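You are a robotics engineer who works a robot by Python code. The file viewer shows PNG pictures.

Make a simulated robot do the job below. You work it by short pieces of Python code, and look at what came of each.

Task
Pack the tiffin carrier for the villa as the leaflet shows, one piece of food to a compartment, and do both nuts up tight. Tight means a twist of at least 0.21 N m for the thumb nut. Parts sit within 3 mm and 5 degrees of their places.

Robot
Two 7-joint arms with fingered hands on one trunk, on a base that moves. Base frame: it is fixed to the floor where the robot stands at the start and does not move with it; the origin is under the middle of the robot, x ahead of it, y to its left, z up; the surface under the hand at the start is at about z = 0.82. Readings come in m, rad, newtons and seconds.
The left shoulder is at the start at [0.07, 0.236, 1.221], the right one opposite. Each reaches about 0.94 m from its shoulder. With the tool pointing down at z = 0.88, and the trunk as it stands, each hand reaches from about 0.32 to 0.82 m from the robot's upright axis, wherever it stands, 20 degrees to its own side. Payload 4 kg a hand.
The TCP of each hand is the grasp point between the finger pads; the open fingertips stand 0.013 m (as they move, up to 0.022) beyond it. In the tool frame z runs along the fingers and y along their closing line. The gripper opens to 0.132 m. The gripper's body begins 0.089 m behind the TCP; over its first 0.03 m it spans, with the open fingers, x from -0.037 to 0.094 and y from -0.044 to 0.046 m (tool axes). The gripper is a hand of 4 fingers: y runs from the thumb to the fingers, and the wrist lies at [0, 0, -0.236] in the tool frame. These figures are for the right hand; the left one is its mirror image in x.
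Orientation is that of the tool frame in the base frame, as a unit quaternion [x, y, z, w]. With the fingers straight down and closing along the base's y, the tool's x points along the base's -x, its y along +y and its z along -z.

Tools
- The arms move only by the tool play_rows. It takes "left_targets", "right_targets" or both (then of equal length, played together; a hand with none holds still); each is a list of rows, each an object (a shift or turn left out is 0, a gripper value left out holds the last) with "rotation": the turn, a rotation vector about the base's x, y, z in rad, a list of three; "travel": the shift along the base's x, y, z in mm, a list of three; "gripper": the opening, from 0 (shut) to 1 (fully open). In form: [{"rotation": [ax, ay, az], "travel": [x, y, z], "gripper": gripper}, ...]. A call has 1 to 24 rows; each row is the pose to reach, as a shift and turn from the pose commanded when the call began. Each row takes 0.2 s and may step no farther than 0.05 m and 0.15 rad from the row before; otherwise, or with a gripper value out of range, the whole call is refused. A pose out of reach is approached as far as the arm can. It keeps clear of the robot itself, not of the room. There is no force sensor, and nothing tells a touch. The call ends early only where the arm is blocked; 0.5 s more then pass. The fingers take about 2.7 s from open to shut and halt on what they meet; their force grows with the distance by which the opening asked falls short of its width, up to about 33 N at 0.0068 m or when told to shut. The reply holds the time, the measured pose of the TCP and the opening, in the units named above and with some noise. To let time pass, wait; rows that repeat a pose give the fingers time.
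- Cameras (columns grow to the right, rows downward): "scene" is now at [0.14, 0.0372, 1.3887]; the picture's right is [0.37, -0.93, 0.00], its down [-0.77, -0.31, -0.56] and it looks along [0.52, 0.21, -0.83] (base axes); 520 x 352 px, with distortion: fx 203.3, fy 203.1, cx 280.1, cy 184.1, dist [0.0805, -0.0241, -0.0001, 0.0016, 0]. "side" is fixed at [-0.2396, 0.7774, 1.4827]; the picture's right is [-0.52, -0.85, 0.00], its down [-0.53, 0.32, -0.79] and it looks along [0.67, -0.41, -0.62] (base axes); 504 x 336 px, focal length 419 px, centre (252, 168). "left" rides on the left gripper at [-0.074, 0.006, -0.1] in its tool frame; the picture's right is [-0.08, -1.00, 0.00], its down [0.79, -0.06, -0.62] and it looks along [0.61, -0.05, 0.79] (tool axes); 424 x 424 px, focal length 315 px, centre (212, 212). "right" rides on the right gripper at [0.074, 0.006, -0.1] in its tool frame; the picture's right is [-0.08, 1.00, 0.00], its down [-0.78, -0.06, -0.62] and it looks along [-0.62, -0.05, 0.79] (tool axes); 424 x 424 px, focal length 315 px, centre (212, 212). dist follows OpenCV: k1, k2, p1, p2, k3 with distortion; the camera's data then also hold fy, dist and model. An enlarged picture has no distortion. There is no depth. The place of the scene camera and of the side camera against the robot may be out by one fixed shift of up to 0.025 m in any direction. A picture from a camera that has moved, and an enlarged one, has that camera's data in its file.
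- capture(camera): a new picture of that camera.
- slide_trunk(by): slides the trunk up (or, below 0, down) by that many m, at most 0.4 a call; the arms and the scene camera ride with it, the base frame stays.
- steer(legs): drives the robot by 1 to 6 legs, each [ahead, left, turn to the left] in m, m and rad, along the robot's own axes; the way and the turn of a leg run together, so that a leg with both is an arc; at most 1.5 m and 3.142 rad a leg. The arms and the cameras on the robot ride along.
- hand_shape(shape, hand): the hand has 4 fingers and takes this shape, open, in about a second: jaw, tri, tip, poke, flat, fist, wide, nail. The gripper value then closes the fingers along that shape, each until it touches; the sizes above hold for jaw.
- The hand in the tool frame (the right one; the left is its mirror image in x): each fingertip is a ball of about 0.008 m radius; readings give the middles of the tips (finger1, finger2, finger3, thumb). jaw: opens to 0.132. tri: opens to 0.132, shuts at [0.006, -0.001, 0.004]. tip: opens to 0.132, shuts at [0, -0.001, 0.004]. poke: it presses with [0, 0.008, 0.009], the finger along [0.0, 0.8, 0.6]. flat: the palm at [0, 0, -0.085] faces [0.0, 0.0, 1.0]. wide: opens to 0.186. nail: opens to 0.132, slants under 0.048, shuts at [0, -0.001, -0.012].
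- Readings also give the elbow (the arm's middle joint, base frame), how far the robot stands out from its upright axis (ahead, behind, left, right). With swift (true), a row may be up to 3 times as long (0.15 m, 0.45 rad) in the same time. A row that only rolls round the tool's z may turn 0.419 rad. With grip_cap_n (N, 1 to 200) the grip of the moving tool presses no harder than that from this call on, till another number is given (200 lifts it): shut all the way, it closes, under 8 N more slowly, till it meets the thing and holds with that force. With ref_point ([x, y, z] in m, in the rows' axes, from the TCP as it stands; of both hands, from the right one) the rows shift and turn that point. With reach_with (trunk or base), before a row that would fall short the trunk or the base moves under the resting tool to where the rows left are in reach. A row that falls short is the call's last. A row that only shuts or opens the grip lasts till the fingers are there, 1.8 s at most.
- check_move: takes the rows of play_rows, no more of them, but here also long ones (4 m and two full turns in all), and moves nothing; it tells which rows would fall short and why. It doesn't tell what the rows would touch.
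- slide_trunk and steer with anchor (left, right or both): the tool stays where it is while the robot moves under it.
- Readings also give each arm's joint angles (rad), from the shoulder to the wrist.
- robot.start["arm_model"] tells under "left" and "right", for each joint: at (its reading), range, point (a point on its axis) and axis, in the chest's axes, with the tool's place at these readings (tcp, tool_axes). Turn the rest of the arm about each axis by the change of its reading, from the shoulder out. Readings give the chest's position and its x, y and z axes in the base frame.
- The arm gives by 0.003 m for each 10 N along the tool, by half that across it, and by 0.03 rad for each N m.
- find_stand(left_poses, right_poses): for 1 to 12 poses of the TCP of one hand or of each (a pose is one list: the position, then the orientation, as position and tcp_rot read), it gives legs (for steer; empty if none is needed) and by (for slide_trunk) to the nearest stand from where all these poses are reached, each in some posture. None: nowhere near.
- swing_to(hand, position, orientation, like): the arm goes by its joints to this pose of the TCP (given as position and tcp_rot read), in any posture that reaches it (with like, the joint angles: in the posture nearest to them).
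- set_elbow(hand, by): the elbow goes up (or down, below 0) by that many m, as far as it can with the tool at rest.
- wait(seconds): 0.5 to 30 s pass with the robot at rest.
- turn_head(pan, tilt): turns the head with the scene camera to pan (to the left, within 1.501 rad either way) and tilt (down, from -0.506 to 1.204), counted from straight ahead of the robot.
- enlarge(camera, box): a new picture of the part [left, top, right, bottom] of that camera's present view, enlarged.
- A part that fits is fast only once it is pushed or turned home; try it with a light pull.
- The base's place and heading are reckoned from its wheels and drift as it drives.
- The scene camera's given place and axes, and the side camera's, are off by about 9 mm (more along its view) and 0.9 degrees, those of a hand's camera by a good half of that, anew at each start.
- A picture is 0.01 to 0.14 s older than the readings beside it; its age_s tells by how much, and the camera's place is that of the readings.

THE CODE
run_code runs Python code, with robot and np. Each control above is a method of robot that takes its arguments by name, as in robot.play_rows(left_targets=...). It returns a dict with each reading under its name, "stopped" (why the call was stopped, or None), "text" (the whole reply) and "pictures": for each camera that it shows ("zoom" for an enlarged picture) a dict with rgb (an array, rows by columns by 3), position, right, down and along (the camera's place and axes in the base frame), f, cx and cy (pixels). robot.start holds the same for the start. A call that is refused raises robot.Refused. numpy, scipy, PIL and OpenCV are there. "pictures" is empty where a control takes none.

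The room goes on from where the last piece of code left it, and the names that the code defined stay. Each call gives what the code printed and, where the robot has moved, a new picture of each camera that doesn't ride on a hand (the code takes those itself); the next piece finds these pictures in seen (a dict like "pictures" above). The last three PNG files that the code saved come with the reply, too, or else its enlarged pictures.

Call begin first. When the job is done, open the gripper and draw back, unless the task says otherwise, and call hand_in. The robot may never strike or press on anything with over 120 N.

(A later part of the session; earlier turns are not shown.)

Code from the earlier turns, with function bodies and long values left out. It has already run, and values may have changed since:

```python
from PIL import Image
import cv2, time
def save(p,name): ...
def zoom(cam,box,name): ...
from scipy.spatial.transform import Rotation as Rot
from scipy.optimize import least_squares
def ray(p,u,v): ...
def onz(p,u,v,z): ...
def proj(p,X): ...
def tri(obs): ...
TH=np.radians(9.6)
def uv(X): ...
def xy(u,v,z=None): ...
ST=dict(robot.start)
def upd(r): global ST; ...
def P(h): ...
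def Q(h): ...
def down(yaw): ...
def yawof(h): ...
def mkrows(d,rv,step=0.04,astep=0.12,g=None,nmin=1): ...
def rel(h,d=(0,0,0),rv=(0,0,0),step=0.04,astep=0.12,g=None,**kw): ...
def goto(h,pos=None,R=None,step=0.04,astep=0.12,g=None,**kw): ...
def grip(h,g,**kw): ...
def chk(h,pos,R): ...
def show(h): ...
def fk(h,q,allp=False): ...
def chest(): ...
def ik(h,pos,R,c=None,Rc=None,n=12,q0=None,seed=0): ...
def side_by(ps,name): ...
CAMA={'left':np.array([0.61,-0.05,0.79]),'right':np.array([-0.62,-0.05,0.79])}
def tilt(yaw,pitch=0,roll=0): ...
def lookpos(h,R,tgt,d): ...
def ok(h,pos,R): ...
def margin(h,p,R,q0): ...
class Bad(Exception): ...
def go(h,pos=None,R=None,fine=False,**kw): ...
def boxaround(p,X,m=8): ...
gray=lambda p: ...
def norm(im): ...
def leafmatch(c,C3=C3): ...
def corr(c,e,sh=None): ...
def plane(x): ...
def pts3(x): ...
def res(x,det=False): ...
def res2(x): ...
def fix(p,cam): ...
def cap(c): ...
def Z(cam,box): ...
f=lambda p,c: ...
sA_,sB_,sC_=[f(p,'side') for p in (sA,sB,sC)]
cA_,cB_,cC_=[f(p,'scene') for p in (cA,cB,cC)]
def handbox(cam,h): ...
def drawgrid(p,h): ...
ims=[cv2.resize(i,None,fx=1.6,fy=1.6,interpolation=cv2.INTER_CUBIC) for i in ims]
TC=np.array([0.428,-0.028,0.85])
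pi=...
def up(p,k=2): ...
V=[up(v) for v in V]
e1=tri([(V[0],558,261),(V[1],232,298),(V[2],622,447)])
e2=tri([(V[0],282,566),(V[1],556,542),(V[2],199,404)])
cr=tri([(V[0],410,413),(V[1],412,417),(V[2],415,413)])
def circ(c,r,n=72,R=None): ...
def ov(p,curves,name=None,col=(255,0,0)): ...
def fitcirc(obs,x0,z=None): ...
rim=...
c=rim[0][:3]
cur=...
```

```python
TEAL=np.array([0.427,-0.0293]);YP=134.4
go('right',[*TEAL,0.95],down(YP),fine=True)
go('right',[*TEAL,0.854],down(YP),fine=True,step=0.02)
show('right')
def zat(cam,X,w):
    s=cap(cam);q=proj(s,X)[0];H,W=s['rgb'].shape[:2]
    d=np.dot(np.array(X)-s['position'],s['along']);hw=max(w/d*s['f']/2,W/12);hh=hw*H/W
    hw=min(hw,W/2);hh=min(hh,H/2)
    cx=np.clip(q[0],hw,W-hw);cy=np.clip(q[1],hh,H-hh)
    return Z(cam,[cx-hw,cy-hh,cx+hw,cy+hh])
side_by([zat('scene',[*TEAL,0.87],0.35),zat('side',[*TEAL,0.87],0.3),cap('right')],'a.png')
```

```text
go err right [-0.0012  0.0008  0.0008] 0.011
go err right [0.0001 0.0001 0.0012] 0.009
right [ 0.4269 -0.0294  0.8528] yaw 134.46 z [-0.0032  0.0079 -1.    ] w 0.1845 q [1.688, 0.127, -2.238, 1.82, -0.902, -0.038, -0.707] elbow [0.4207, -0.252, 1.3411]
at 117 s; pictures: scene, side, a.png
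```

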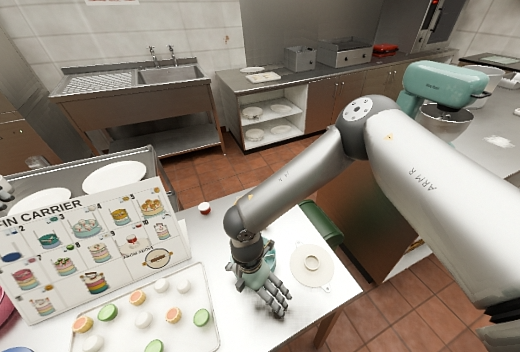

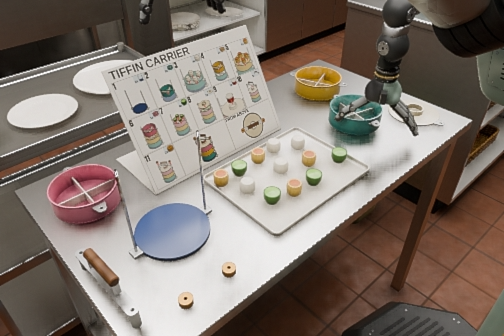

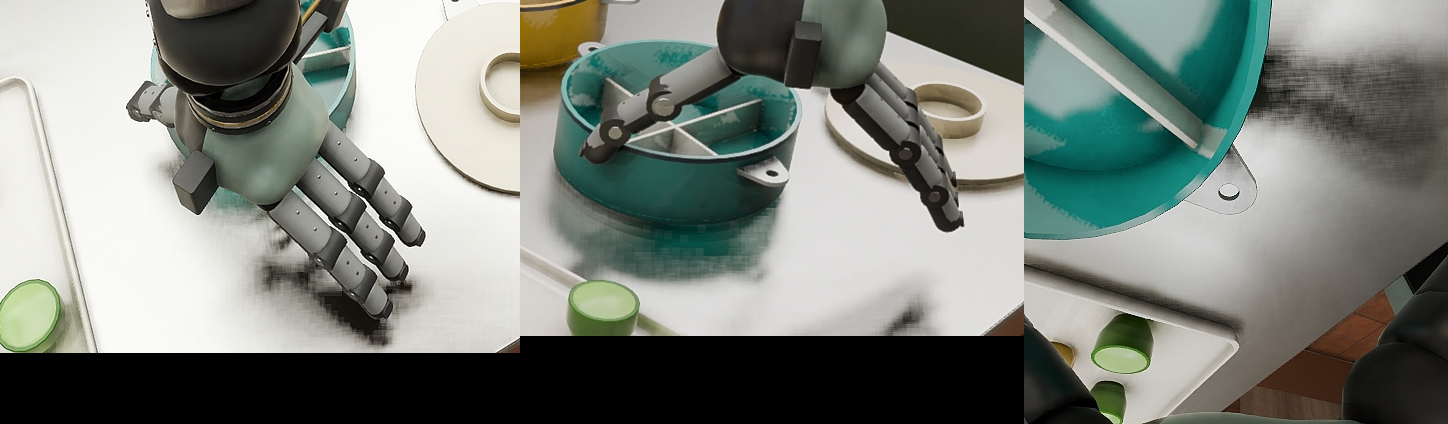

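```python
s1=up(zat('scene',[*TEAL,0.87],0.4));d1=up(zat('side',[*TEAL,0.87],0.35));h1=up(cap('right'))
tips=P('right')+Q('right').apply(ST['right_fingertips'])
cur=[circ([*TEAL,0.868],0.075),circ([*TEAL,0.818],0.075)]+[circ(t,0.008,16) for t in tips]
ov(s1,cur,'a.png');ov(d1,cur,'b.png');ov(h1,cur,'c.png');print(tips);print(robot.wait(seconds=0.5)['text'])
```

```text
[[ 0.3712 -0.1167  0.8639]
 [ 0.3549 -0.1002  0.8646]
 [ 0.3378 -0.0847  0.8658]
 [ 0.4991  0.0417  0.8701]]
time: 117.7
left_position: [0.5493, 0.4519, 1.2202]
left_tcp_rot: [1.0, 0.0, 0.001, 0.003]
left_grip_width: 0.1317
left_shape: jaw
left_fingertips: [[-0.0232, 0.0741, 0.0054], [-0.0002, 0.0748, 0.0047], [0.0234, 0.0734, 0.0046], [-0.0001, -0.0762, 0.0042]]
left_joint angles: [2.506, 0.74, -2.555, 1.374, -1.468, 0.672, 0.337]
left_elbow: [0.25, 0.4565, 1.521]
right_position: [0.4268, -0.0292, 0.8528]
right_tcp_rot: [0.922, -0.387, -0.003, -0.003]
right_grip_width: 0.1845
right_shape: wide
right_fingertips: [[0.0232, 0.1009, -0.0116], [0.0, 0.1009, -0.0121], [-0.023, 0.1023, -0.0131], [-0.0003, -0.1014, -0.017]]
right_joint angles: [1.688, 0.127, -2.238, 1.82, -0.902, -0.037, -0.707]
right_elbow: [0.4207, -0.252, 1.3411]
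trunk travel left (down, up): [-0.8, 0.14]
robot x, y, heading: [0.0016, -0.0016, 0.003]
stands out: [0.599, 0.288, 0.54, 0.325]
chest position: [0.0049, 0.0018, 1.3205]
chest axes: [[1.0, 0.0, -0.0037], [0.0, 1.0, -0.0014], [0.0037, 0.0014, 1.0]]
head pan, tilt: [-0.302, 0.749]
at 118 s; pictures: scene, side, a.png, b.png, c.png
```

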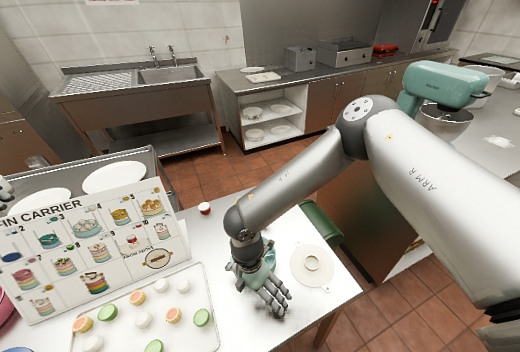

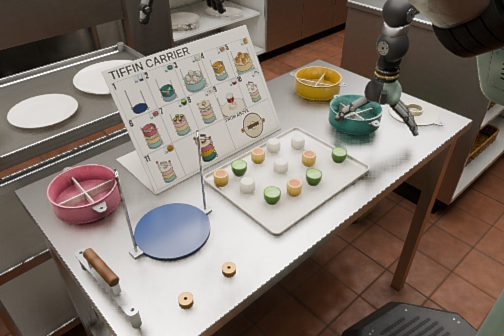

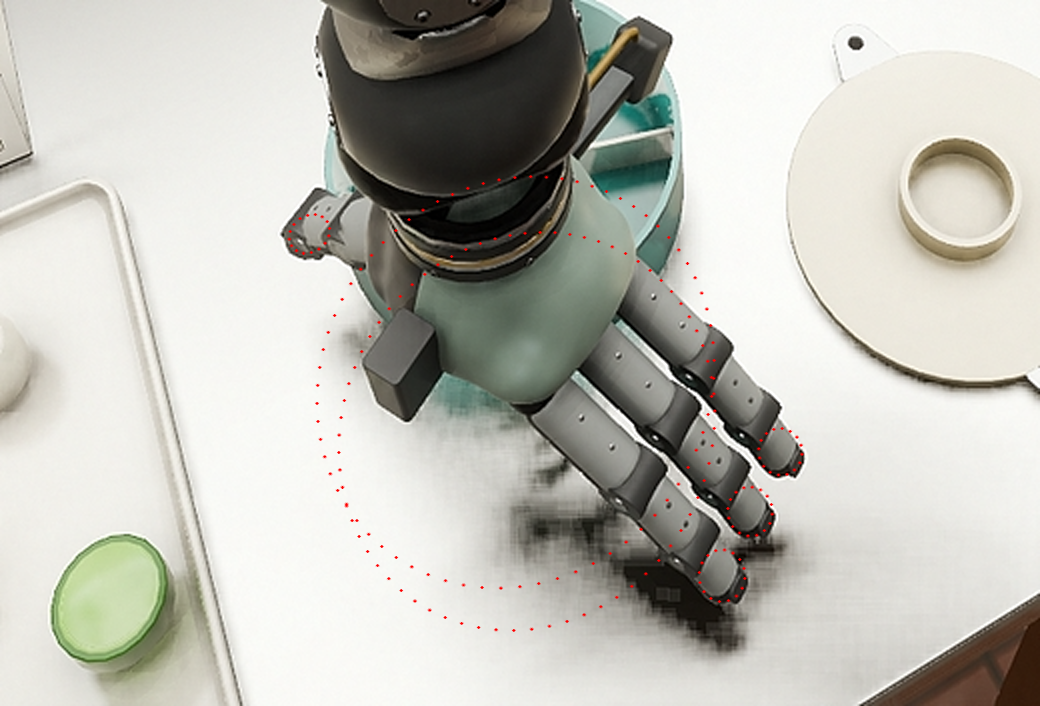

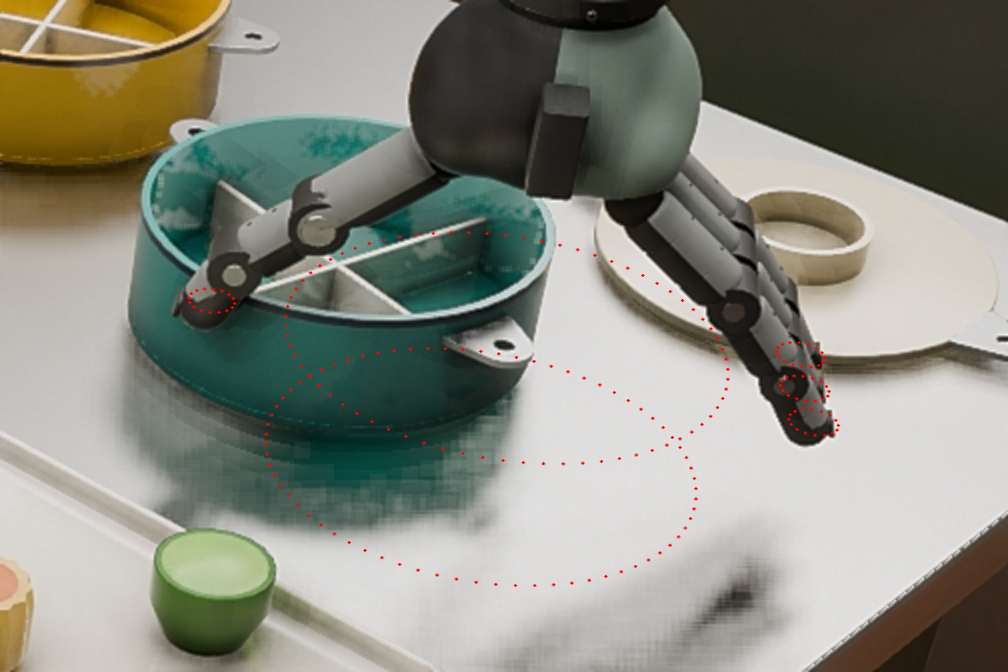

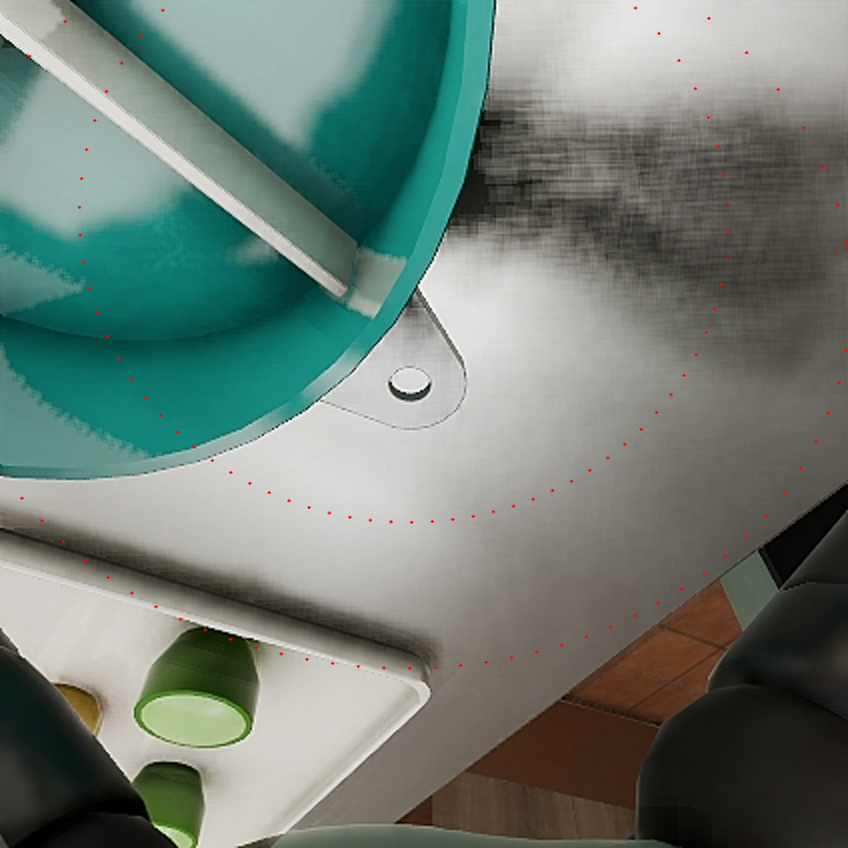

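```python
print(onz(d1,505,344,0.8595),onz(d1,192,132,0.8595),onz(d1,335,261,0.845),onz(h1,410,383,0.8595),tri([(d1,505,344),(h1,410,383)]))
rel('right',[0,0,0.12],step=0.02)
C=onz(d1,335,261,0.845)
R=tilt(134,15);p=lookpos('right',R,[C[0],C[1],0.85],0.27);print(p)
go('right',p,R);upd(robot.wait(seconds=0.6));h1=up(cap('right'));save(h1,'a.png')
```

```text
[ 0.4347 -0.0397  0.8595] [ 0.611  -0.0471  0.8595] [ 0.5258 -0.0462  0.845 ] [ 0.4306 -0.036   0.8595] (array([ 0.4319, -0.037 ,  0.8618]), [0.0005, 0.0005])
[ 0.5624 -0.0947  0.9823]
at 121 s; pictures: scene, side, a.png
```

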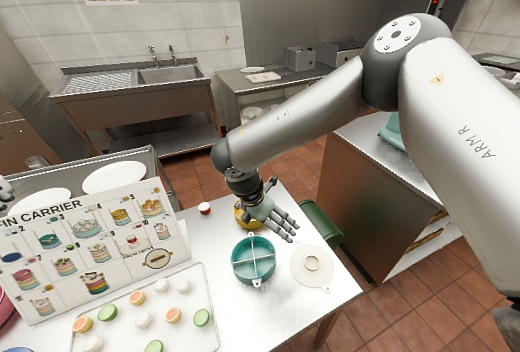

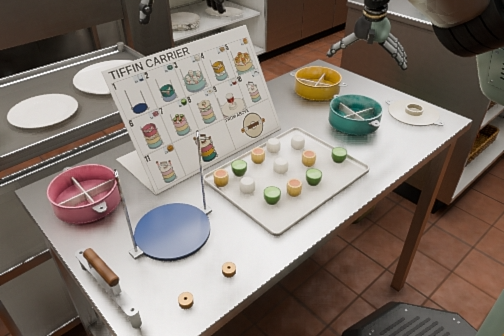

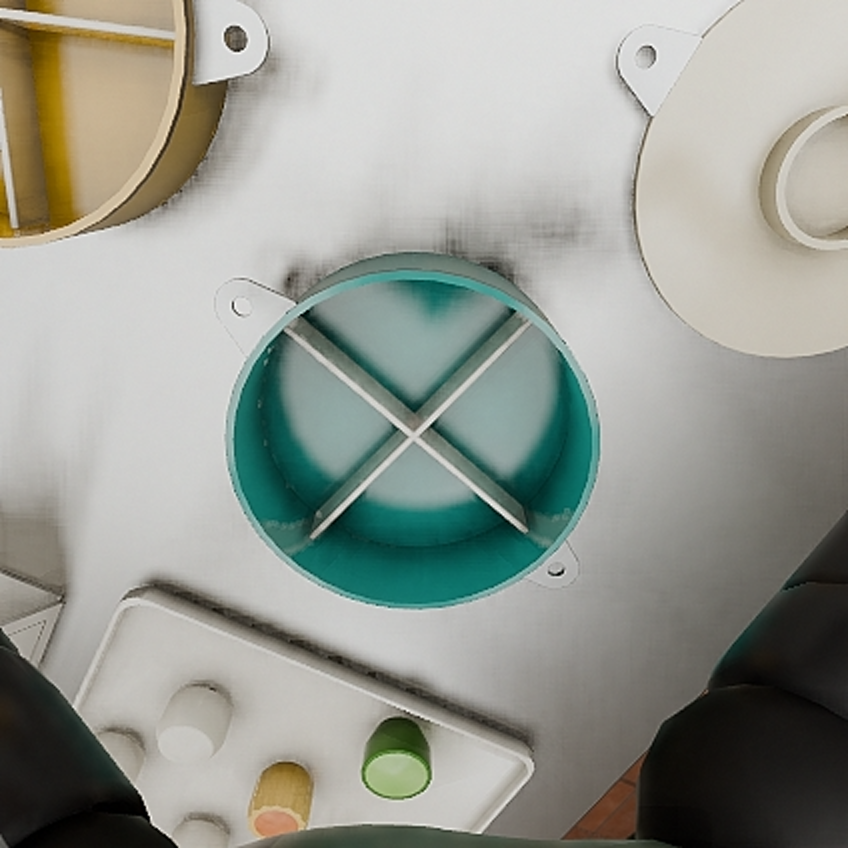

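```python
a=onz(h1,241,306,0.8595);b=onz(h1,556,569,0.8595);c=onz(h1,414,436,0.8455)
print(a,b,c,(a+b)/2,np.linalg.norm(a-b));hd=np.degrees(np.arctan2(*(a-b)[1::-1]));print(hd)
TEAL=((a+b)/2)[:2];YP=hd+135
def tinmodel(c,hd,zb,R=None):
    R=Rot.from_euler('z',hd,degrees=True) if R is None else R
    o=np.array([c[0],c[1],zb]);t=np.linspace(-0.072,0.072,25)
    L=[circ([0,0,.05],.075),circ([0,0,.05],.072),circ([.088,0,.0415],.004,12),circ([-.088,0,.0415],.004,12),np.c_[t,0*t,0*t+.0275],np.c_[0*t,t,0*t+.0275]]
    return [o+R.apply(l) for l in L]
go('right',[*TEAL,0.90],down(YP),fine=True)
side_by([ov(up(cap('right')),tinmodel(TEAL,hd,0.818)),ov(up(zat('side',[*TEAL,0.87],0.3)),tinmodel(TEAL,hd,0.818))],'a.png')
```

```text
[ 0.6076 -0.0443  0.8595] [ 0.4299 -0.0344  0.8595] [ 0.5183 -0.0394  0.8455] [ 0.5187 -0.0394  0.8595] 0.17801616703963888
-3.1994498284507764
go err right [-0.0023 -0.0007 -0.0017] 0.009
at 125 s; pictures: scene, side, a.png
```

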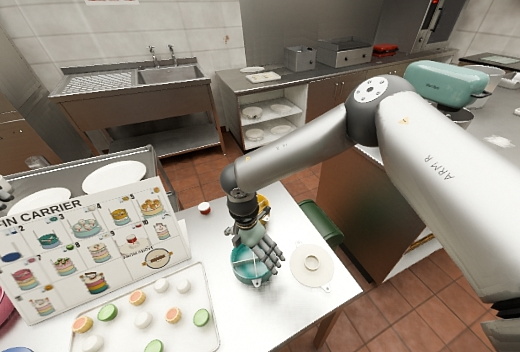

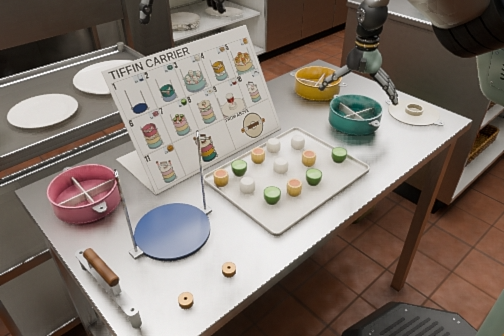

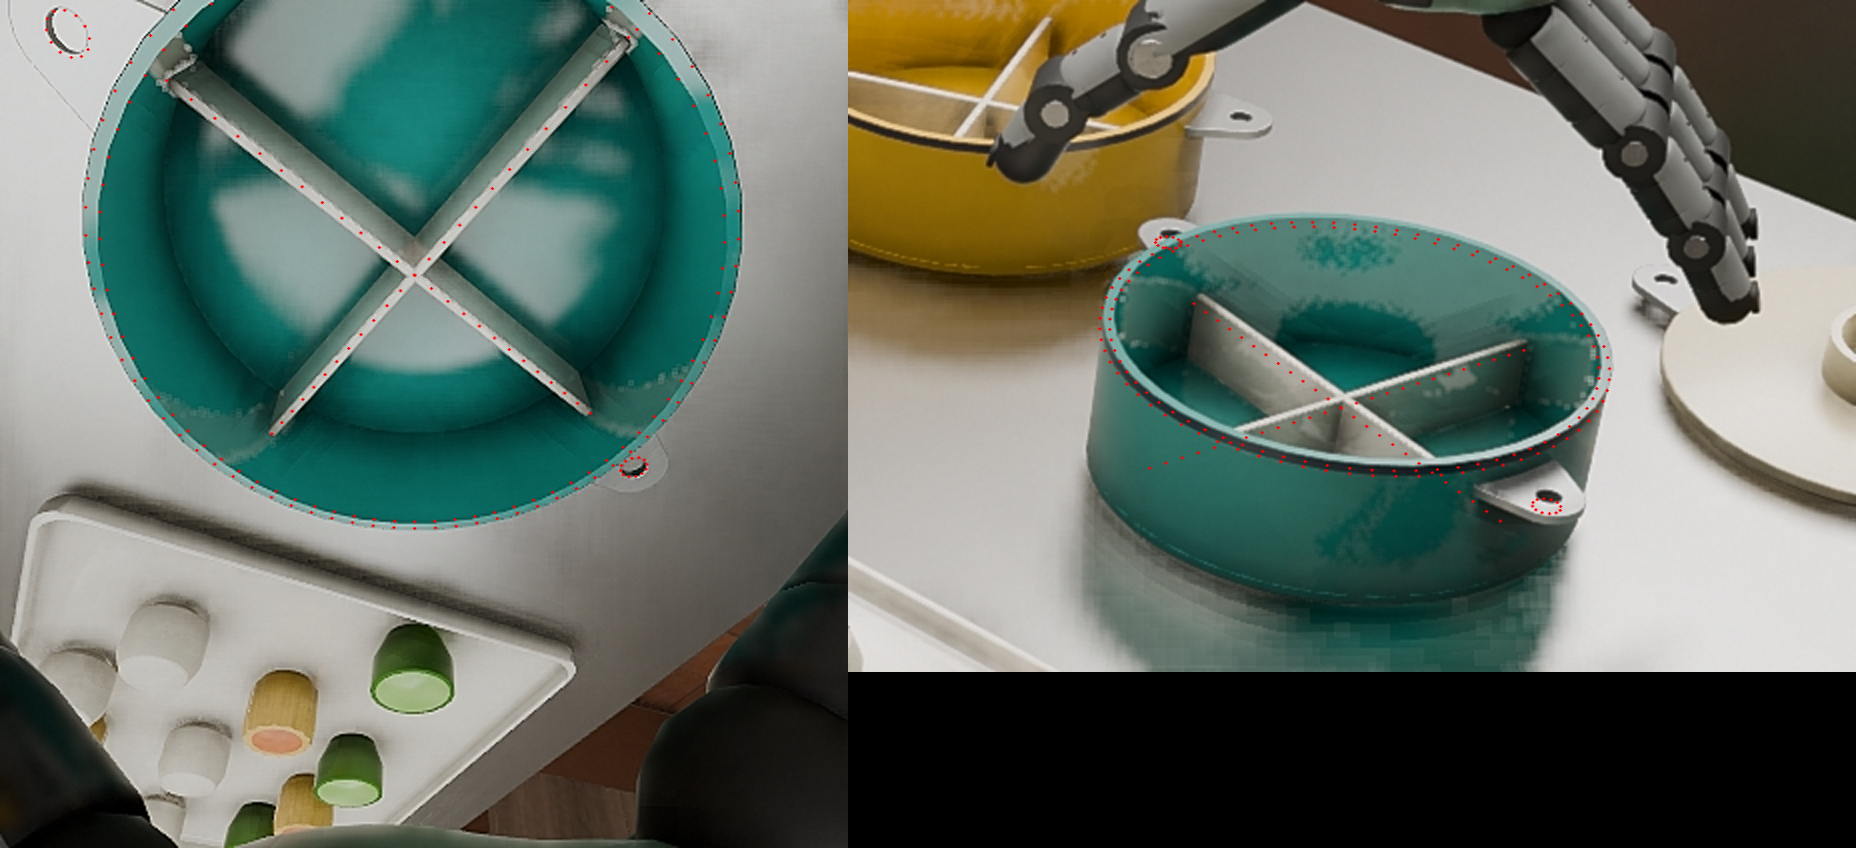

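```python
def log(h,p0,R0,tag): print(tag,np.round((P(h)-p0)*1000,1),np.round((Q(h)*R0.inv()).as_rotvec()*1000,1),ST[h+'_joint angles'],ST['chest position'])
h='right';p0=np.array([*TEAL,0.90]);R0=down(YP)
upd(robot.wait(seconds=0.5));log(h,p0,R0,'start')
upd(robot.wait(seconds=2));log(h,p0,R0,'wait')
for d in [(0,0,0),(-1,0,0),(-1,0,0),(-1,0,0),(1,0,0),(1,0,0),(0,1,0),(0,1,0),(0,-1,0),(0,-1,0),(0,0,1),(0,0,1),(0,0,-1),(0,0,-1),(0,0,10),(0,0,-10)]:
    rel(h,np.array(d)/1000);log(h,p0,R0,d)
upd(robot.wait(seconds=1));log(h,p0,R0,'wait')
```

```text
start [2.1 0.9 1.5] [ 3.8 -6.1  5.2] [1.761, 0.147, -2.199, 1.599, -0.962, 0.164, -0.857] [0.0053, 0.0017, 1.3209]
wait [2.1 0.8 1.5] [ 3.8 -6.1  5.2] [1.761, 0.147, -2.199, 1.599, -0.962, 0.164, -0.857] [0.0053, 0.0017, 1.3209]
(0, 0, 0) [2.1 0.8 1.5] [ 2.8 -3.5  5.2] [1.761, 0.147, -2.199, 1.599, -0.962, 0.164, -0.857] [0.0053, 0.0017, 1.3209]
(-1, 0, 0) [ 1.4 -0.1  1.5] [ 3.8 -6.1  5.2] [1.763, 0.148, -2.199, 1.602, -0.962, 0.162, -0.857] [0.0053, 0.0017, 1.3209]
(-1, 0, 0) [-0.  -0.9  2. ] [ 3.8 -6.1  5.2] [1.765, 0.152, -2.197, 1.611, -0.963, 0.161, -0.853] [0.0053, 0.0017, 1.3209]
(-1, 0, 0) [-0.3 -0.4  2. ] [ 2.8 -3.5  5.2] [1.766, 0.152, -2.197, 1.614, -0.965, 0.161, -0.85] [0.0054, 0.0017, 1.3209]
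(1, 0, 0) [-0.4 -1.2  1.9] [ 2.8 -3.5  5.2] [1.766, 0.154, -2.197, 1.614, -0.963, 0.161, -0.853] [0.0053, 0.0017, 1.3209]
(1, 0, 0) [ 0.6 -1.4  3.1] [ 2.8 -3.5  5.2] [1.766, 0.154, -2.197, 1.611, -0.963, 0.162, -0.855] [0.0053, 0.0017, 1.3209]
(0, 1, 0) [1.  0.4 3.7] [ 2.8 -3.5  5.2] [1.766, 0.15, -2.196, 1.606, -0.965, 0.166, -0.855] [0.0053, 0.0017, 1.3209]
(0, 1, 0) [ 0.7 -0.   4.8] [ 2.8 -3.5  5.2] [1.766, 0.148, -2.196, 1.609, -0.967, 0.164, -0.852] [0.0053, 0.0017, 1.3209]
(0, -1, 0) [0.3 1.2 3.6] [ 2.8 -3.5  5.2] [1.768, 0.15, -2.196, 1.607, -0.967, 0.166, -0.855] [0.0053, 0.0017, 1.3209]
(0, -1, 0) [ 1.3 -1.6  4.6] [ 3.8 -6.1  5.2] [1.766, 0.152, -2.197, 1.606, -0.965, 0.166, -0.857] [0.0053, 0.0017, 1.3209]
(0, 0, 1) [ 1.3 -1.6  4.6] [ 2.8 -3.5  5.2] [1.766, 0.152, -2.197, 1.606, -0.965, 0.164, -0.857] [0.0053, 0.0017, 1.3209]
(0, 0, 1) [-0.  -1.7  5.1] [ 2.8 -3.5  5.2] [1.77, 0.155, -2.196, 1.613, -0.967, 0.166, -0.855] [0.0053, 0.0017, 1.3209]
(0, 0, -1) [ 1.1 -0.8  4.1] [ 3.8 -6.1  5.2] [1.768, 0.154, -2.196, 1.611, -0.967, 0.164, -0.855] [0.0053, 0.0017, 1.3209]
(0, 0, -1) [ 0.8 -1.2  3.1] [ 3.8 -6.1  5.2] [1.766, 0.155, -2.196, 1.611, -0.965, 0.162, -0.855] [0.0053, 0.0017, 1.3209]
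(0, 0, 10) [-0.5 -1.2 12.6] [ 3.8 -6.1  5.2] [1.784, 0.161, -2.187, 1.621, -0.977, 0.173, -0.853] [0.0051, 0.0016, 1.3209]
(0, 0, -10) [ 1.1 -0.8  4.5] [ 2.8 -3.5  5.2] [1.765, 0.154, -2.194, 1.609, -0.969, 0.162, -0.857] [0.0055, 0.0017, 1.3209]
wait [ 0.6 -0.9  4.6] [ 3.8 -6.1  5.2] [1.765, 0.154, -2.194, 1.609, -0.969, 0.162, -0.857] [0.0053, 0.0017, 1.3209]
at 137 s; pictures: scene, side
```

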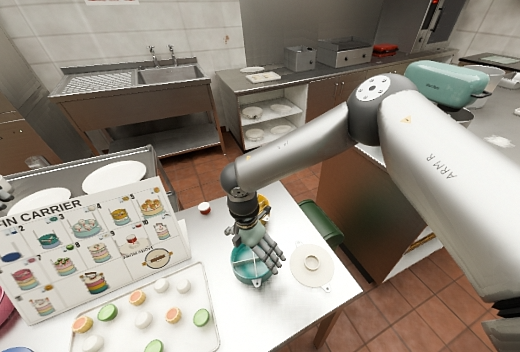

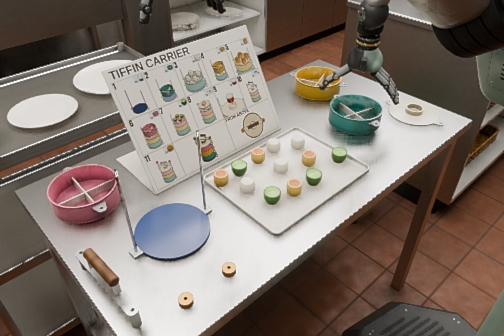

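```python
K=P('right')+Q('right').apply([-0.023,0.08,-0.03])
def boxat(cam,X,w):
    s=cap(cam);q=proj(s,X)[0];H,W=s['rgb'].shape[:2]
    d=np.dot(np.array(X)-s['position'],s['along']);hw=max(w/d*s['f']/2,W/12);hh=hw*H/W
    hw=min(hw,W/2);hh=min(hh,H/2)
    cx=np.clip(q[0],hw,W-hw);cy=np.clip(q[1],hh,H-hh)
    return [cx-hw,cy-hh,cx+hw,cy+hh]
bx={c:boxat(c,K,0.1) for c in('scene','side')}
I0={c:Z(c,bx[c]) for c in bx}
def trk(a,b,q,win=41):
    n,st,e=cv2.calcOpticalFlowPyrLK(gray(a),gray(b),np.float32(q).reshape(-1,1,2),None,winSize=(win,win),maxLevel=2);return n[:,0]
def true():
    o=[]
    for c in bx:
        q=trk(I0[c],Z(c,bx[c]),proj(I0[c],K))[0];o.append((I0[c],q[0],q[1]))
    return np.round((tri(o)[0]-K)*1000,1)
p0=P(h);cum=np.zeros(3)
for d in [(0,0,0),(-1,0,0),(-1,0,0),(-1,0,0),(1,0,0),(1,0,0),(1,0,0),(0,1,0),(0,1,0),(0,-1,0),(0,-1,0),(0,0,1),(0,0,1),(0,0,-1),(0,0,-1),(0,0,10),(0,0,-10),(0,0,0),(0,0,0)]:
    rel(h,np.array(d)/1000);upd(robot.wait(seconds=0.5));cum+=d;print(cum,np.round((P(h)-p0)*1000,1),true())
side_by([ov(I0[c],[[K]]) for c in bx],'a.png')
```

```text
[0. 0. 0.] [0. 0. 0.] [ 0.  0. -0.]
[-1.  0.  0.] [0. 0. 0.] [ 0.  0. -0.]
[-2.  0.  0.] [-1.6  0.1 -0.6] [-1.8  1.   0.3]
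[-3.  0.  0.] [-2.3  0.4 -1.2] [-2.6 -0.  -0.6]
[-2.  0.  0.] [-3.3 -1.  -0.8] [-2.2 -0.7 -0.1]
[-1.  0.  0.] [-0.7 -1.3 -1. ] [-0.7 -0.7  0.2]
[0. 0. 0.] [-0.8 -1.3 -1.2] [ 0.  -0.7 -0.6]
[0. 1. 0.] [-0.1  0.7 -2.3] [ 0.1  0.6 -0.4]
[0. 2. 0.] [-0.6  3.  -1. ] [-0.7  2.3 -0.2]
[0. 1. 0.] [-0.6  0.9 -0.5] [-0.1  1.3 -0. ]
[0. 0. 0.] [-0.8 -0.8 -1.6] [ 0.2 -0.7 -0.8]
[0. 0. 1.] [ 0.  -0.5 -0.7] [ 0.  -0.4  0.4]
[0. 0. 2.] [-0.7  0.5  1.1] [-0.1 -0.1  1.7]
[0. 0. 1.] [-0.5  0.8  0.1] [-0.2  0.2  0.8]
[0. 0. 0.] [ 0.4  1.7 -1.2] [ 0.2  0.6 -0.3]
[ 0.  0. 10.] [-0.3  0.5  8.2] [0.3 0.2 9.7]
[0. 0. 0.] [ 0.  -1.1 -1.3] [ 0.6 -0.6 -0.1]
[0. 0. 0.] [ 0.  -1.1 -1.3] [ 0.6 -0.7 -0.1]
[0. 0. 0.] [ 0.  -1.1 -1.2] [ 0.5 -0.7 -0.1]
at 155 s; pictures: scene, side, a.png
```

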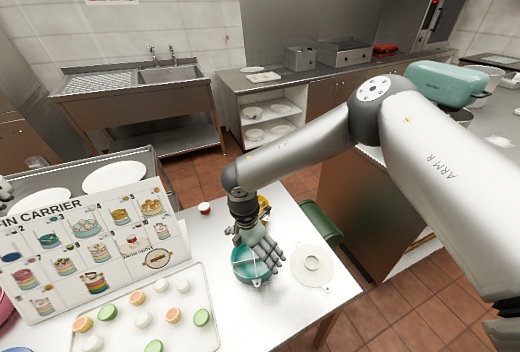

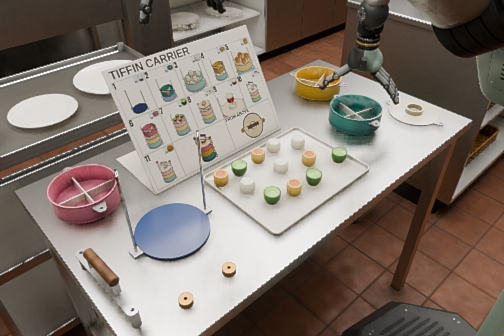

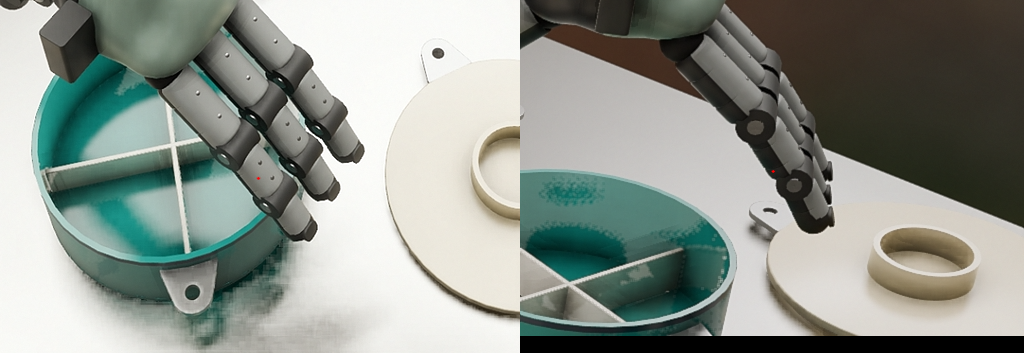

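```python
CMD={}
def sync(h,pos=None,R=None,like=None):
    pos=P(h) if pos is None else np.array(pos,float);R=Q(h) if R is None else R
    r=upd(robot.swing_to(hand=h,position=list(map(float,pos)),orientation=list(map(float,R.as_quat())),like=list(map(float,ST[h+'_joint angles'] if like is None else like))))
    CMD[h]=(pos.copy(),R);return r
def err(h): return np.round((P(h)-CMD[h][0])*1000,1),np.round((Q(h)*CMD[h][1].inv()).as_rotvec()*1000,1)
def can(h,pos,R):
    p0,R0=CMD[h];d=np.array(pos)-p0;rv=(R*R0.inv()).as_rotvec()
    return robot.check_move(**{h+'_targets':[{'travel':list(map(float,d*1000)),'rotation':list(map(float,rv))}]})['text']
def mv(h,pos=None,R=None,d=None,check=True,settle=0,**kw):
    p0,R0=CMD[h]
    pos=p0.copy() if pos is None else np.array(pos,float)
    if d is not None: pos=pos+np.array(d,float)
    R=R0 if R is None else R
    if check:
        t=can(h,pos,R)
        if not t.startswith('every row'): raise Bad(t)
    r=rel(h,pos-p0,(R*R0.inv()).as_rotvec(),**kw)
    CMD[h]=(pos,R)
    if r.get('stopped') or 'short' in r['text']:
        CMD[h]=(P(h),Q(h));raise Bad(r['text'])
    if settle: upd(robot.wait(seconds=settle))
    e=err(h)
    if np.linalg.norm(e[0])>5 or np.linalg.norm(e[1])>25: print('mv err',h,e)
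    return r
r=sync('right',[*TEAL,0.91],down(YP));print(r['text'][:100],err('right'))
upd(robot.wait(seconds=1));print(err('right'))
mv('right',[*TEAL,0.88],step=0.015,settle=0.5);print(err('right'))
A=ov(up(cap('right')),tinmodel(TEAL,hd,0.818))
mv('right',[*TEAL,0.854],step=0.01,settle=0.5);print(err('right'))
side_by([A,ov(up(cap('right')),tinmodel(TEAL,hd,0.818))],'a.png')
```

```text
time: 156.0
left_position: [0.5491, 0.4519, 1.2202]
left_tcp_rot: [1.0, 0.0, 0.001, 0.003]
left_grip (array([-0. ,  0.5, -0.7]), array([ 3.8, -6.1,  5.2]))
(array([-0.2, -0.7, -0.9]), array([ 2.8, -3.5,  5.2]))
(array([ 0.7, -1. ,  0.1]), array([-0.8, -1.8,  3.4]))
(array([-0.1, -1.2,  1.1]), array([-0.8, -1.8,  3.4]))
at 160 s; pictures: scene, side, a.png
```

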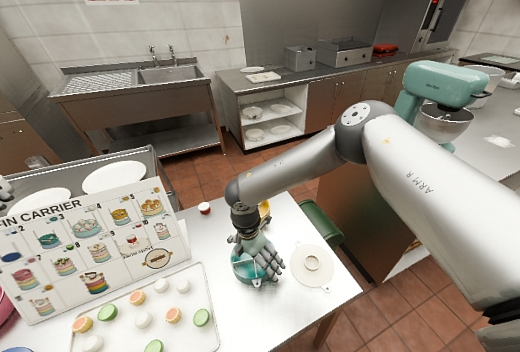

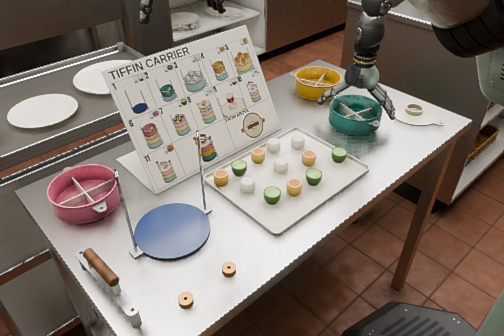

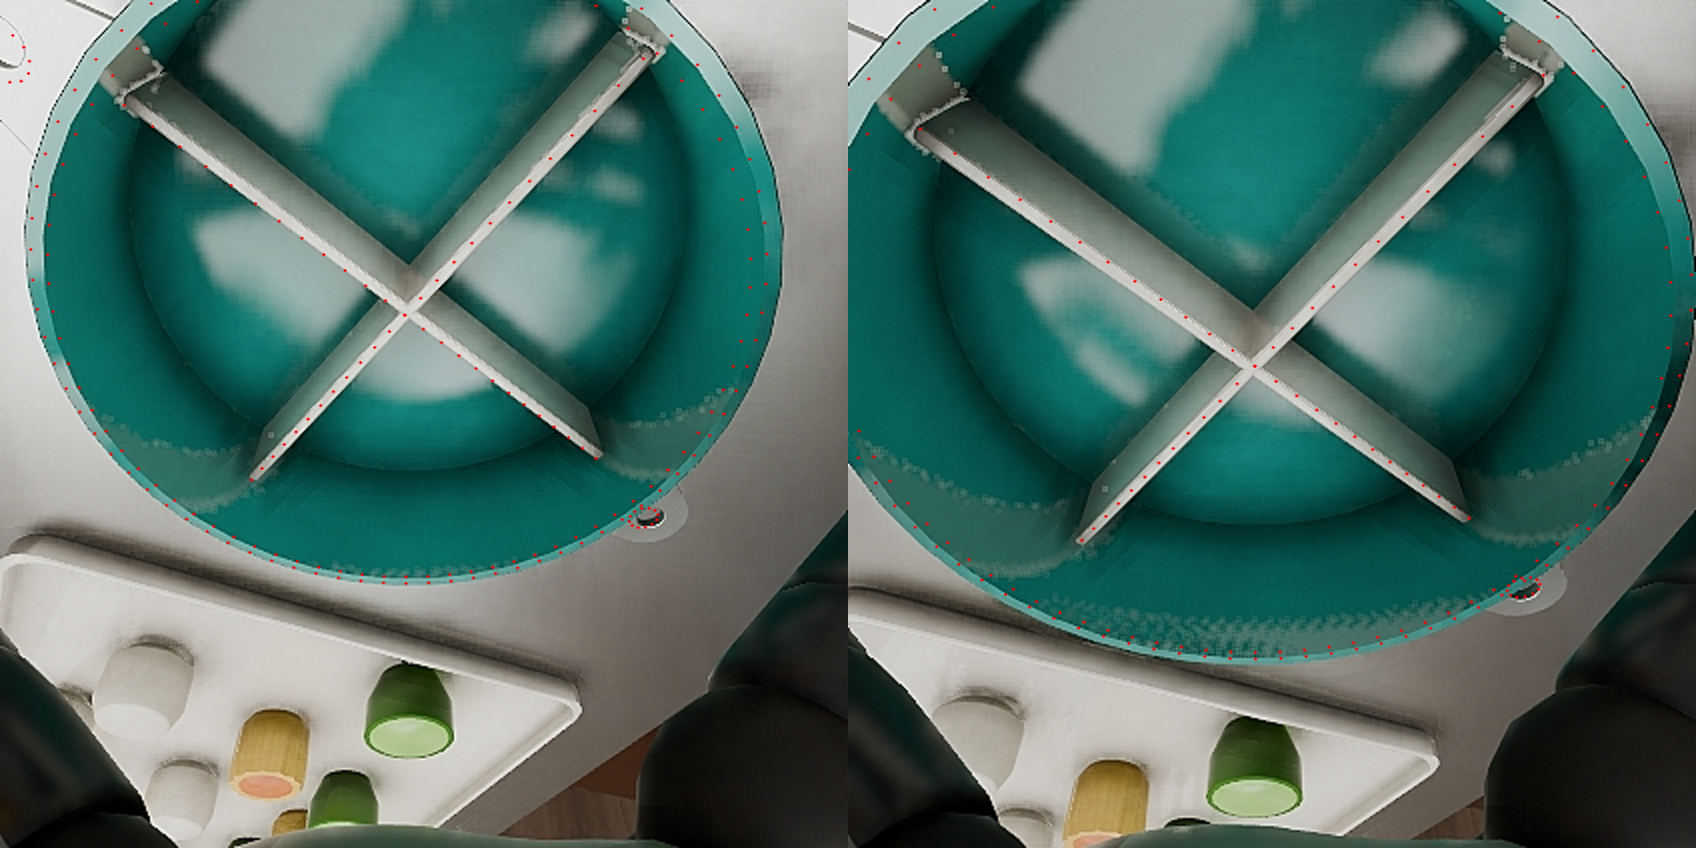

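```python
grip('right',0.86)
print(grip('right',0.6,grip_cap_n=20));upd(robot.wait(seconds=0.6));print(ST['right_grip_width'],ST['right_fingertips'])
A=cap('right')
mv('right',d=[0,0,0.04],step=0.01,settle=0.5);print(err('right'),ST['right_grip_width'],ST['right_fingertips'])
B=cap('right')
side_by([A,B],'a.png');side_by([up(zat('side',[*TEAL,0.89],0.3)),up(zat('scene',[*TEAL,0.89],0.3))],'b.png')
```

```text
0.1535
0.1508 [[0.0228, 0.081, 0.0013], [0.001, 0.0853, -0.0012], [-0.0228, 0.0813, 0.0007], [0.0002, -0.084, -0.0027]]
(array([ 0.7, -0. ,  0.3]), array([-0. , -0. ,  2.6])) 0.1511 [[0.0232, 0.0803, 0.0008], [0.0003, 0.0842, -0.0014], [-0.0231, 0.0795, 0.0018], [0.0003, -0.0835, -0.0013]]
at 164 s; pictures: scene, side, a.png
```

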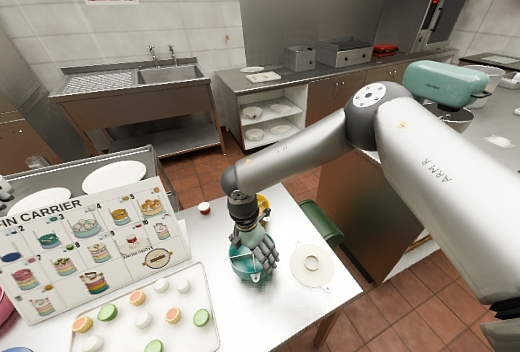

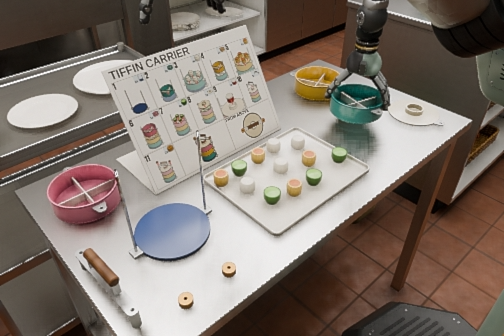

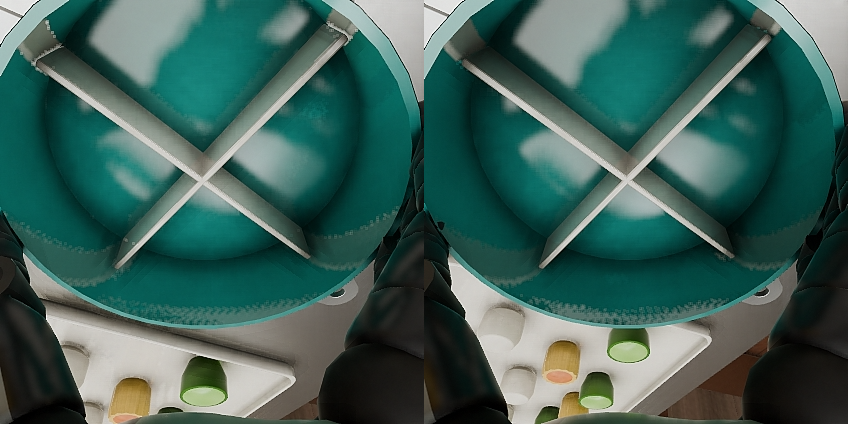

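```python
mv('right',[0.52,-0.06,1.0],step=0.03)
mv('right',[0.50,-0.14,1.14],step=0.03)
sync('left',[0.52,0.33,1.22],down(180))
def bpose(): return np.array(ST['robot x, y, heading'],float)
def drive(u,v,hd=TH):
    b=bpose();t=xy(u,v)
    if abs(hd-b[2])>0.01:
        r=upd(robot.steer(legs=[[0,0,float(hd-b[2])]]))
    b1=bpose();d=Rot.from_euler('z',-b1[2]).apply([*(t-b1[:2]),0])
    r=upd(robot.steer(legs=[[float(d[0]),float(d[1]),0]]))
    upd(robot.wait(seconds=1))
    b2=bpose();Rz=Rot.from_euler('z',b2[2]-b[2])
    for h in CMD:
        p,R=CMD[h];CMD[h]=(Rz.apply(p-[b[0],b[1],0])+[b2[0],b2[1],0],Rz*R)
    print('base',b2,uv(b2),[err(h) for h in CMD])
upd(robot.turn_head(pan=0.0,tilt=0.9))
drive(-0.04,0.50)
```

```text
base [-0.1212  0.4776  0.152 ] [-0.0399  0.4911] [(array([ 7.2, -2. , -0.4]), array([ 1.2, -2.6,  4.4])), (array([ 5. , -2.4,  0.7]), array([-2. , -0.1,  1.2]))]
at 175 s; pictures: scene, side
```

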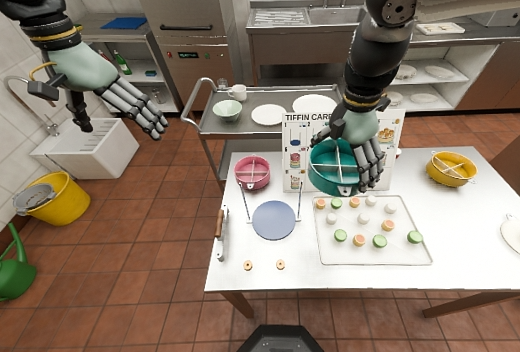

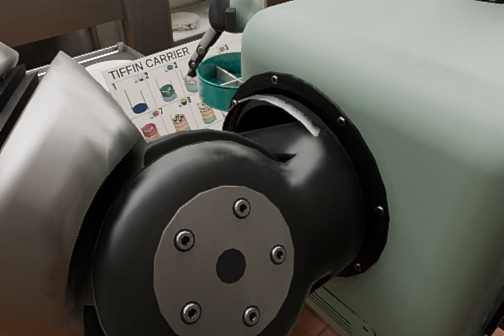

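```python
sync('right');sync('left')
s=up(zat('scene',xy(.49,.52,.92),0.42));save(s,'a.png')
def camR(h,az,el,roll):
    # tool orientation so that the camera looks along azimuth az (table frame), elevation el (down +), rolled by roll (0: tool z below the view axis)
    a=np.radians(az)+TH;e=np.radians(el)
    v=np.array([np.cos(a)*np.cos(e),np.sin(a)*np.cos(e),-np.sin(e)])
    dn=np.array([0,0,-1.]);dn=dn-v*(dn@v);dn/=np.linalg.norm(dn);dn=Rot.from_rotvec(v*np.radians(roll)).apply(dn)
    A=CAMA[h]/np.linalg.norm(CAMA[h]);t=np.array([0,0,1.]);t=t-A*(t@A);t/=np.linalg.norm(t)
    return Rot.from_matrix(np.array([v,dn,np.cross(v,dn)]).T@np.array([A,t,np.cross(A,t)]))
TIP=xy(.49,.52,1.035)
c,Rc=chest()
for az,el,d in [(-25,15,.3),(-45,15,.3),(-90,15,.33),(-70,20,.33)]:
  for roll in (-90,-45,0,45,90):
    R=camR('left',az,el,roll);p=lookpos('left',R,TIP,d)
    m,q=margin('left',Rc.T@(p-c),Rot.from_matrix(Rc).inv()*R,ST['left_joint angles'])
    print(az,el,roll,uv(p),round(p[2],3),round(m,2),q if m>0 else '',can('left',p,R)[:18])
```

```text
-25 15 -90 [0.3353 0.5893] 1.08 0.01 [-0.3908  1.5523 -0.4357  2.4995  0.1811  0.1536  0.942 ] every row is in re
-25 15 -45 [0.3352 0.5901] 1.079 -1  left hand would fa
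-25 15 0 [0.3358 0.5919] 1.078 -1  left hand would fa
-25 15 45 [0.3367 0.5934] 1.079 -1  left hand would fa
-25 15 90 [0.3374 0.594 ] 1.08 -1  left hand would fa
-45 15 -90 [0.3684 0.638 ] 1.08 0.35 [ 0.6702  1.4997 -1.1802  2.161  -0.187   0.695   1.0142] every row is in re
-45 15 -45 [0.3685 0.6389] 1.079 0.15 [ 0.4563  1.4284 -0.5311  2.3598 -0.8105  0.2853  0.5472] every row is in re
-45 15 0 [0.3696 0.6403] 1.078 -1  left hand would fa
-45 15 45 [0.3711 0.6414] 1.079 -1  left hand would fa
-45 15 90 [0.3719 0.6417] 1.08 -1  left hand would fa
-90 15 -90 [0.4874 0.7185] 1.088 0.14 [ 1.5938  0.736  -2.2605  1.0263  0.1367  1.8635  1.1213] left hand would fa
-90 15 -45 [0.4881 0.7189] 1.086 0.22 [ 1.9272  0.6653 -2.3482  1.2321 -1.1741  1.3393 -0.6416] every row is in re
-90 15 0 [0.4899 0.7191] 1.086 0.5 [ 1.9562  1.1169 -2.0141  1.7891 -0.9653  0.6251 -0.8043] every row is in re
-90 15 45 [0.4918 0.719 ] 1.086 0.38 [ 1.1098  1.4695 -1.1988  2.1331 -0.6597  0.1897 -1.4083] every row is in re
-90 15 90 [0.4926 0.7185] 1.088 0.4 [ 0.9185  1.5534 -1.4965  2.1179  0.1801  0.3013 -2.2027] every row is in re
-70 20 -90 [0.4216 0.7005] 1.105 0.65 [ 1.6292  1.1536 -1.9122  1.6145 -0.8152  1.277   0.6223] every row is in re
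-70 20 -45 [0.422  0.7014] 1.104 0.48 [ 1.9656  1.1681 -2.0371  1.8506 -0.9877  0.8557  0.092 ] every row is in re
-70 20 0 [0.4236 0.7022] 1.103 0.28 [ 2.0609  1.3222 -1.951   2.237  -1.0141  0.2936 -0.2673] every row is in re
-70 20 45 [0.4254 0.7026] 1.104 -1  left hand would fa
-70 20 90 [0.4264 0.7023] 1.105 -1  left hand would fa
at 177 s; pictures: scene, side, a.png
```

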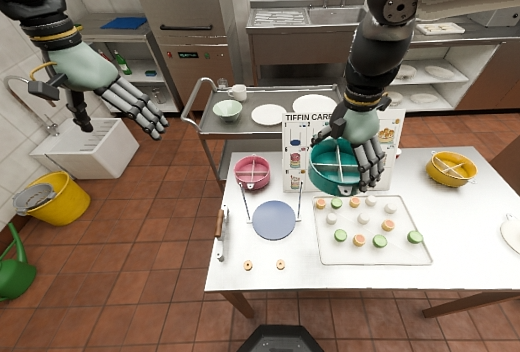

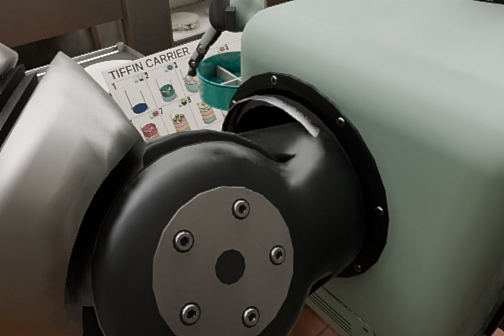

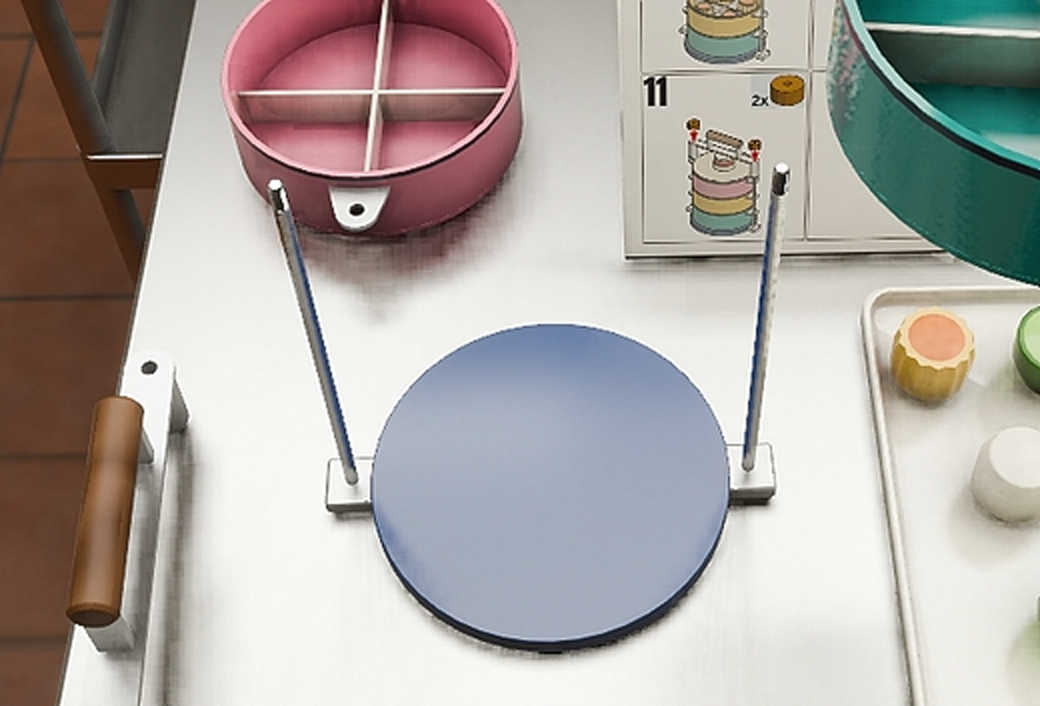

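```python
def handpts(h,tips=None):
    tips=np.array(ST[h+'_fingertips'] if tips is None else tips,float);S=[]
    def seg(a,b,r,n=5):
        for t in np.linspace(0,1,n): S.append(np.r_[np.array(a)*(1-t)+np.array(b)*t,r])
    for t in tips[:3]:
        y=t[1];I=lambda v:np.interp(y,[0.008,0.024,0.079,0.1],v)
        pip=[t[0],I([.042,.048,.066,.065]),I([-.038,-.04,-.047,-.047])];dip=[t[0],I([.026,.039,.079,.087]),I([-.004,-.006,-.018,-.024])]
        seg([t[0],.03,-.088],pip,.0095);seg(pip,dip,.009);seg(dip,t,.008,3)
    t=tips[3];y=-t[1];I=lambda v:np.interp(y,[0.01,0.025,0.077,0.102],v)
    pip=[0,-I([.046,.052,.062,.068]),I([-.038,-.04,-.044,-.05])];dip=[0,-I([.021,.033,.075,.092]),I([-.009,-.011,-.014,-.028])]
    seg([0,-.027,-.085],pip,.011);seg(pip,dip,.010);seg(dip,t,.0085,3)
    s=1 if h=='right' else -1
    seg([0,-.012,-.112],[0,.012,-.112],.036,3);seg([0,0,-.15],[0,0,-.27],.04,5)
    seg([s*.04,.006,-.11],[s*.08,.006,-.107],.017,4);seg([-s*.045,.003,-.12],[-s*.045,.003,-.1],.012,2)
    return np.array(S)
def hw(h,pos,R,tips=None):
    S=handpts(h,tips);return np.array(pos)+R.apply(S[:,:3]),S[:,3]
def dcyl(X,c,r,z0,z1):
    dr=np.linalg.norm(X[:,:2]-np.array(c)[:2],axis=1)-r;dz=np.maximum(z0-X[:,2],X[:,2]-z1)
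    return np.where((dr>0)&(dz>0),np.hypot(dr,dz),np.maximum(dr,dz))
RODS=[xy(.49,.61),xy(.49,.43)]
def rodclear(h,pos,R,tips=None):
    X,r=hw(h,pos,R,tips);return min((dcyl(X,c,.003,.82,1.037)-r).min() for c in RODS)
def pathclear(h,pos,R,fn=rodclear):
    p0,R0=CMD[h];rv=(R*R0.inv()).as_rotvec()
    return min(fn(h,p0+(np.array(pos)-p0)*t,Rot.from_rotvec(rv*t)*R0) for t in np.linspace(0,1,25))
def obs(az,el,roll,d,tgt=None,h='left',minc=0.03):
    R=camR(h,az,el,roll);p=lookpos(h,R,TIP if tgt is None else tgt,d);pc=pathclear(h,p,R)
    if pc<minc: raise Bad('clear %f'%pc)
    mv(h,p,R,settle=0.6);return pc
print(obs(-70,20,-45,.36));O1=cap('left');O1z=[zat('left',[*r,1.02],0.05) for r in RODS]
print(obs(-35,20,-90,.34));O2=cap('left');O2z=[zat('left',[*r,1.02],0.05) for r in RODS]
side_by([up(O1),up(O2)],'a.png');side_by(O1z+O2z,'b.png');show('left')
```

```text
0.140897616506957
0.13133375900457786
left [0.2141 0.6793 1.1098] yaw -127.61 z [ 0.4076 -0.8726 -0.2689] w 0.1317 q [1.724, 1.772, -2.176, 2.457, -0.26, 0.456, 1.121] elbow [-0.1765, 1.0571, 1.2969]
at 184 s; pictures: scene, side, a.png, b.png
```

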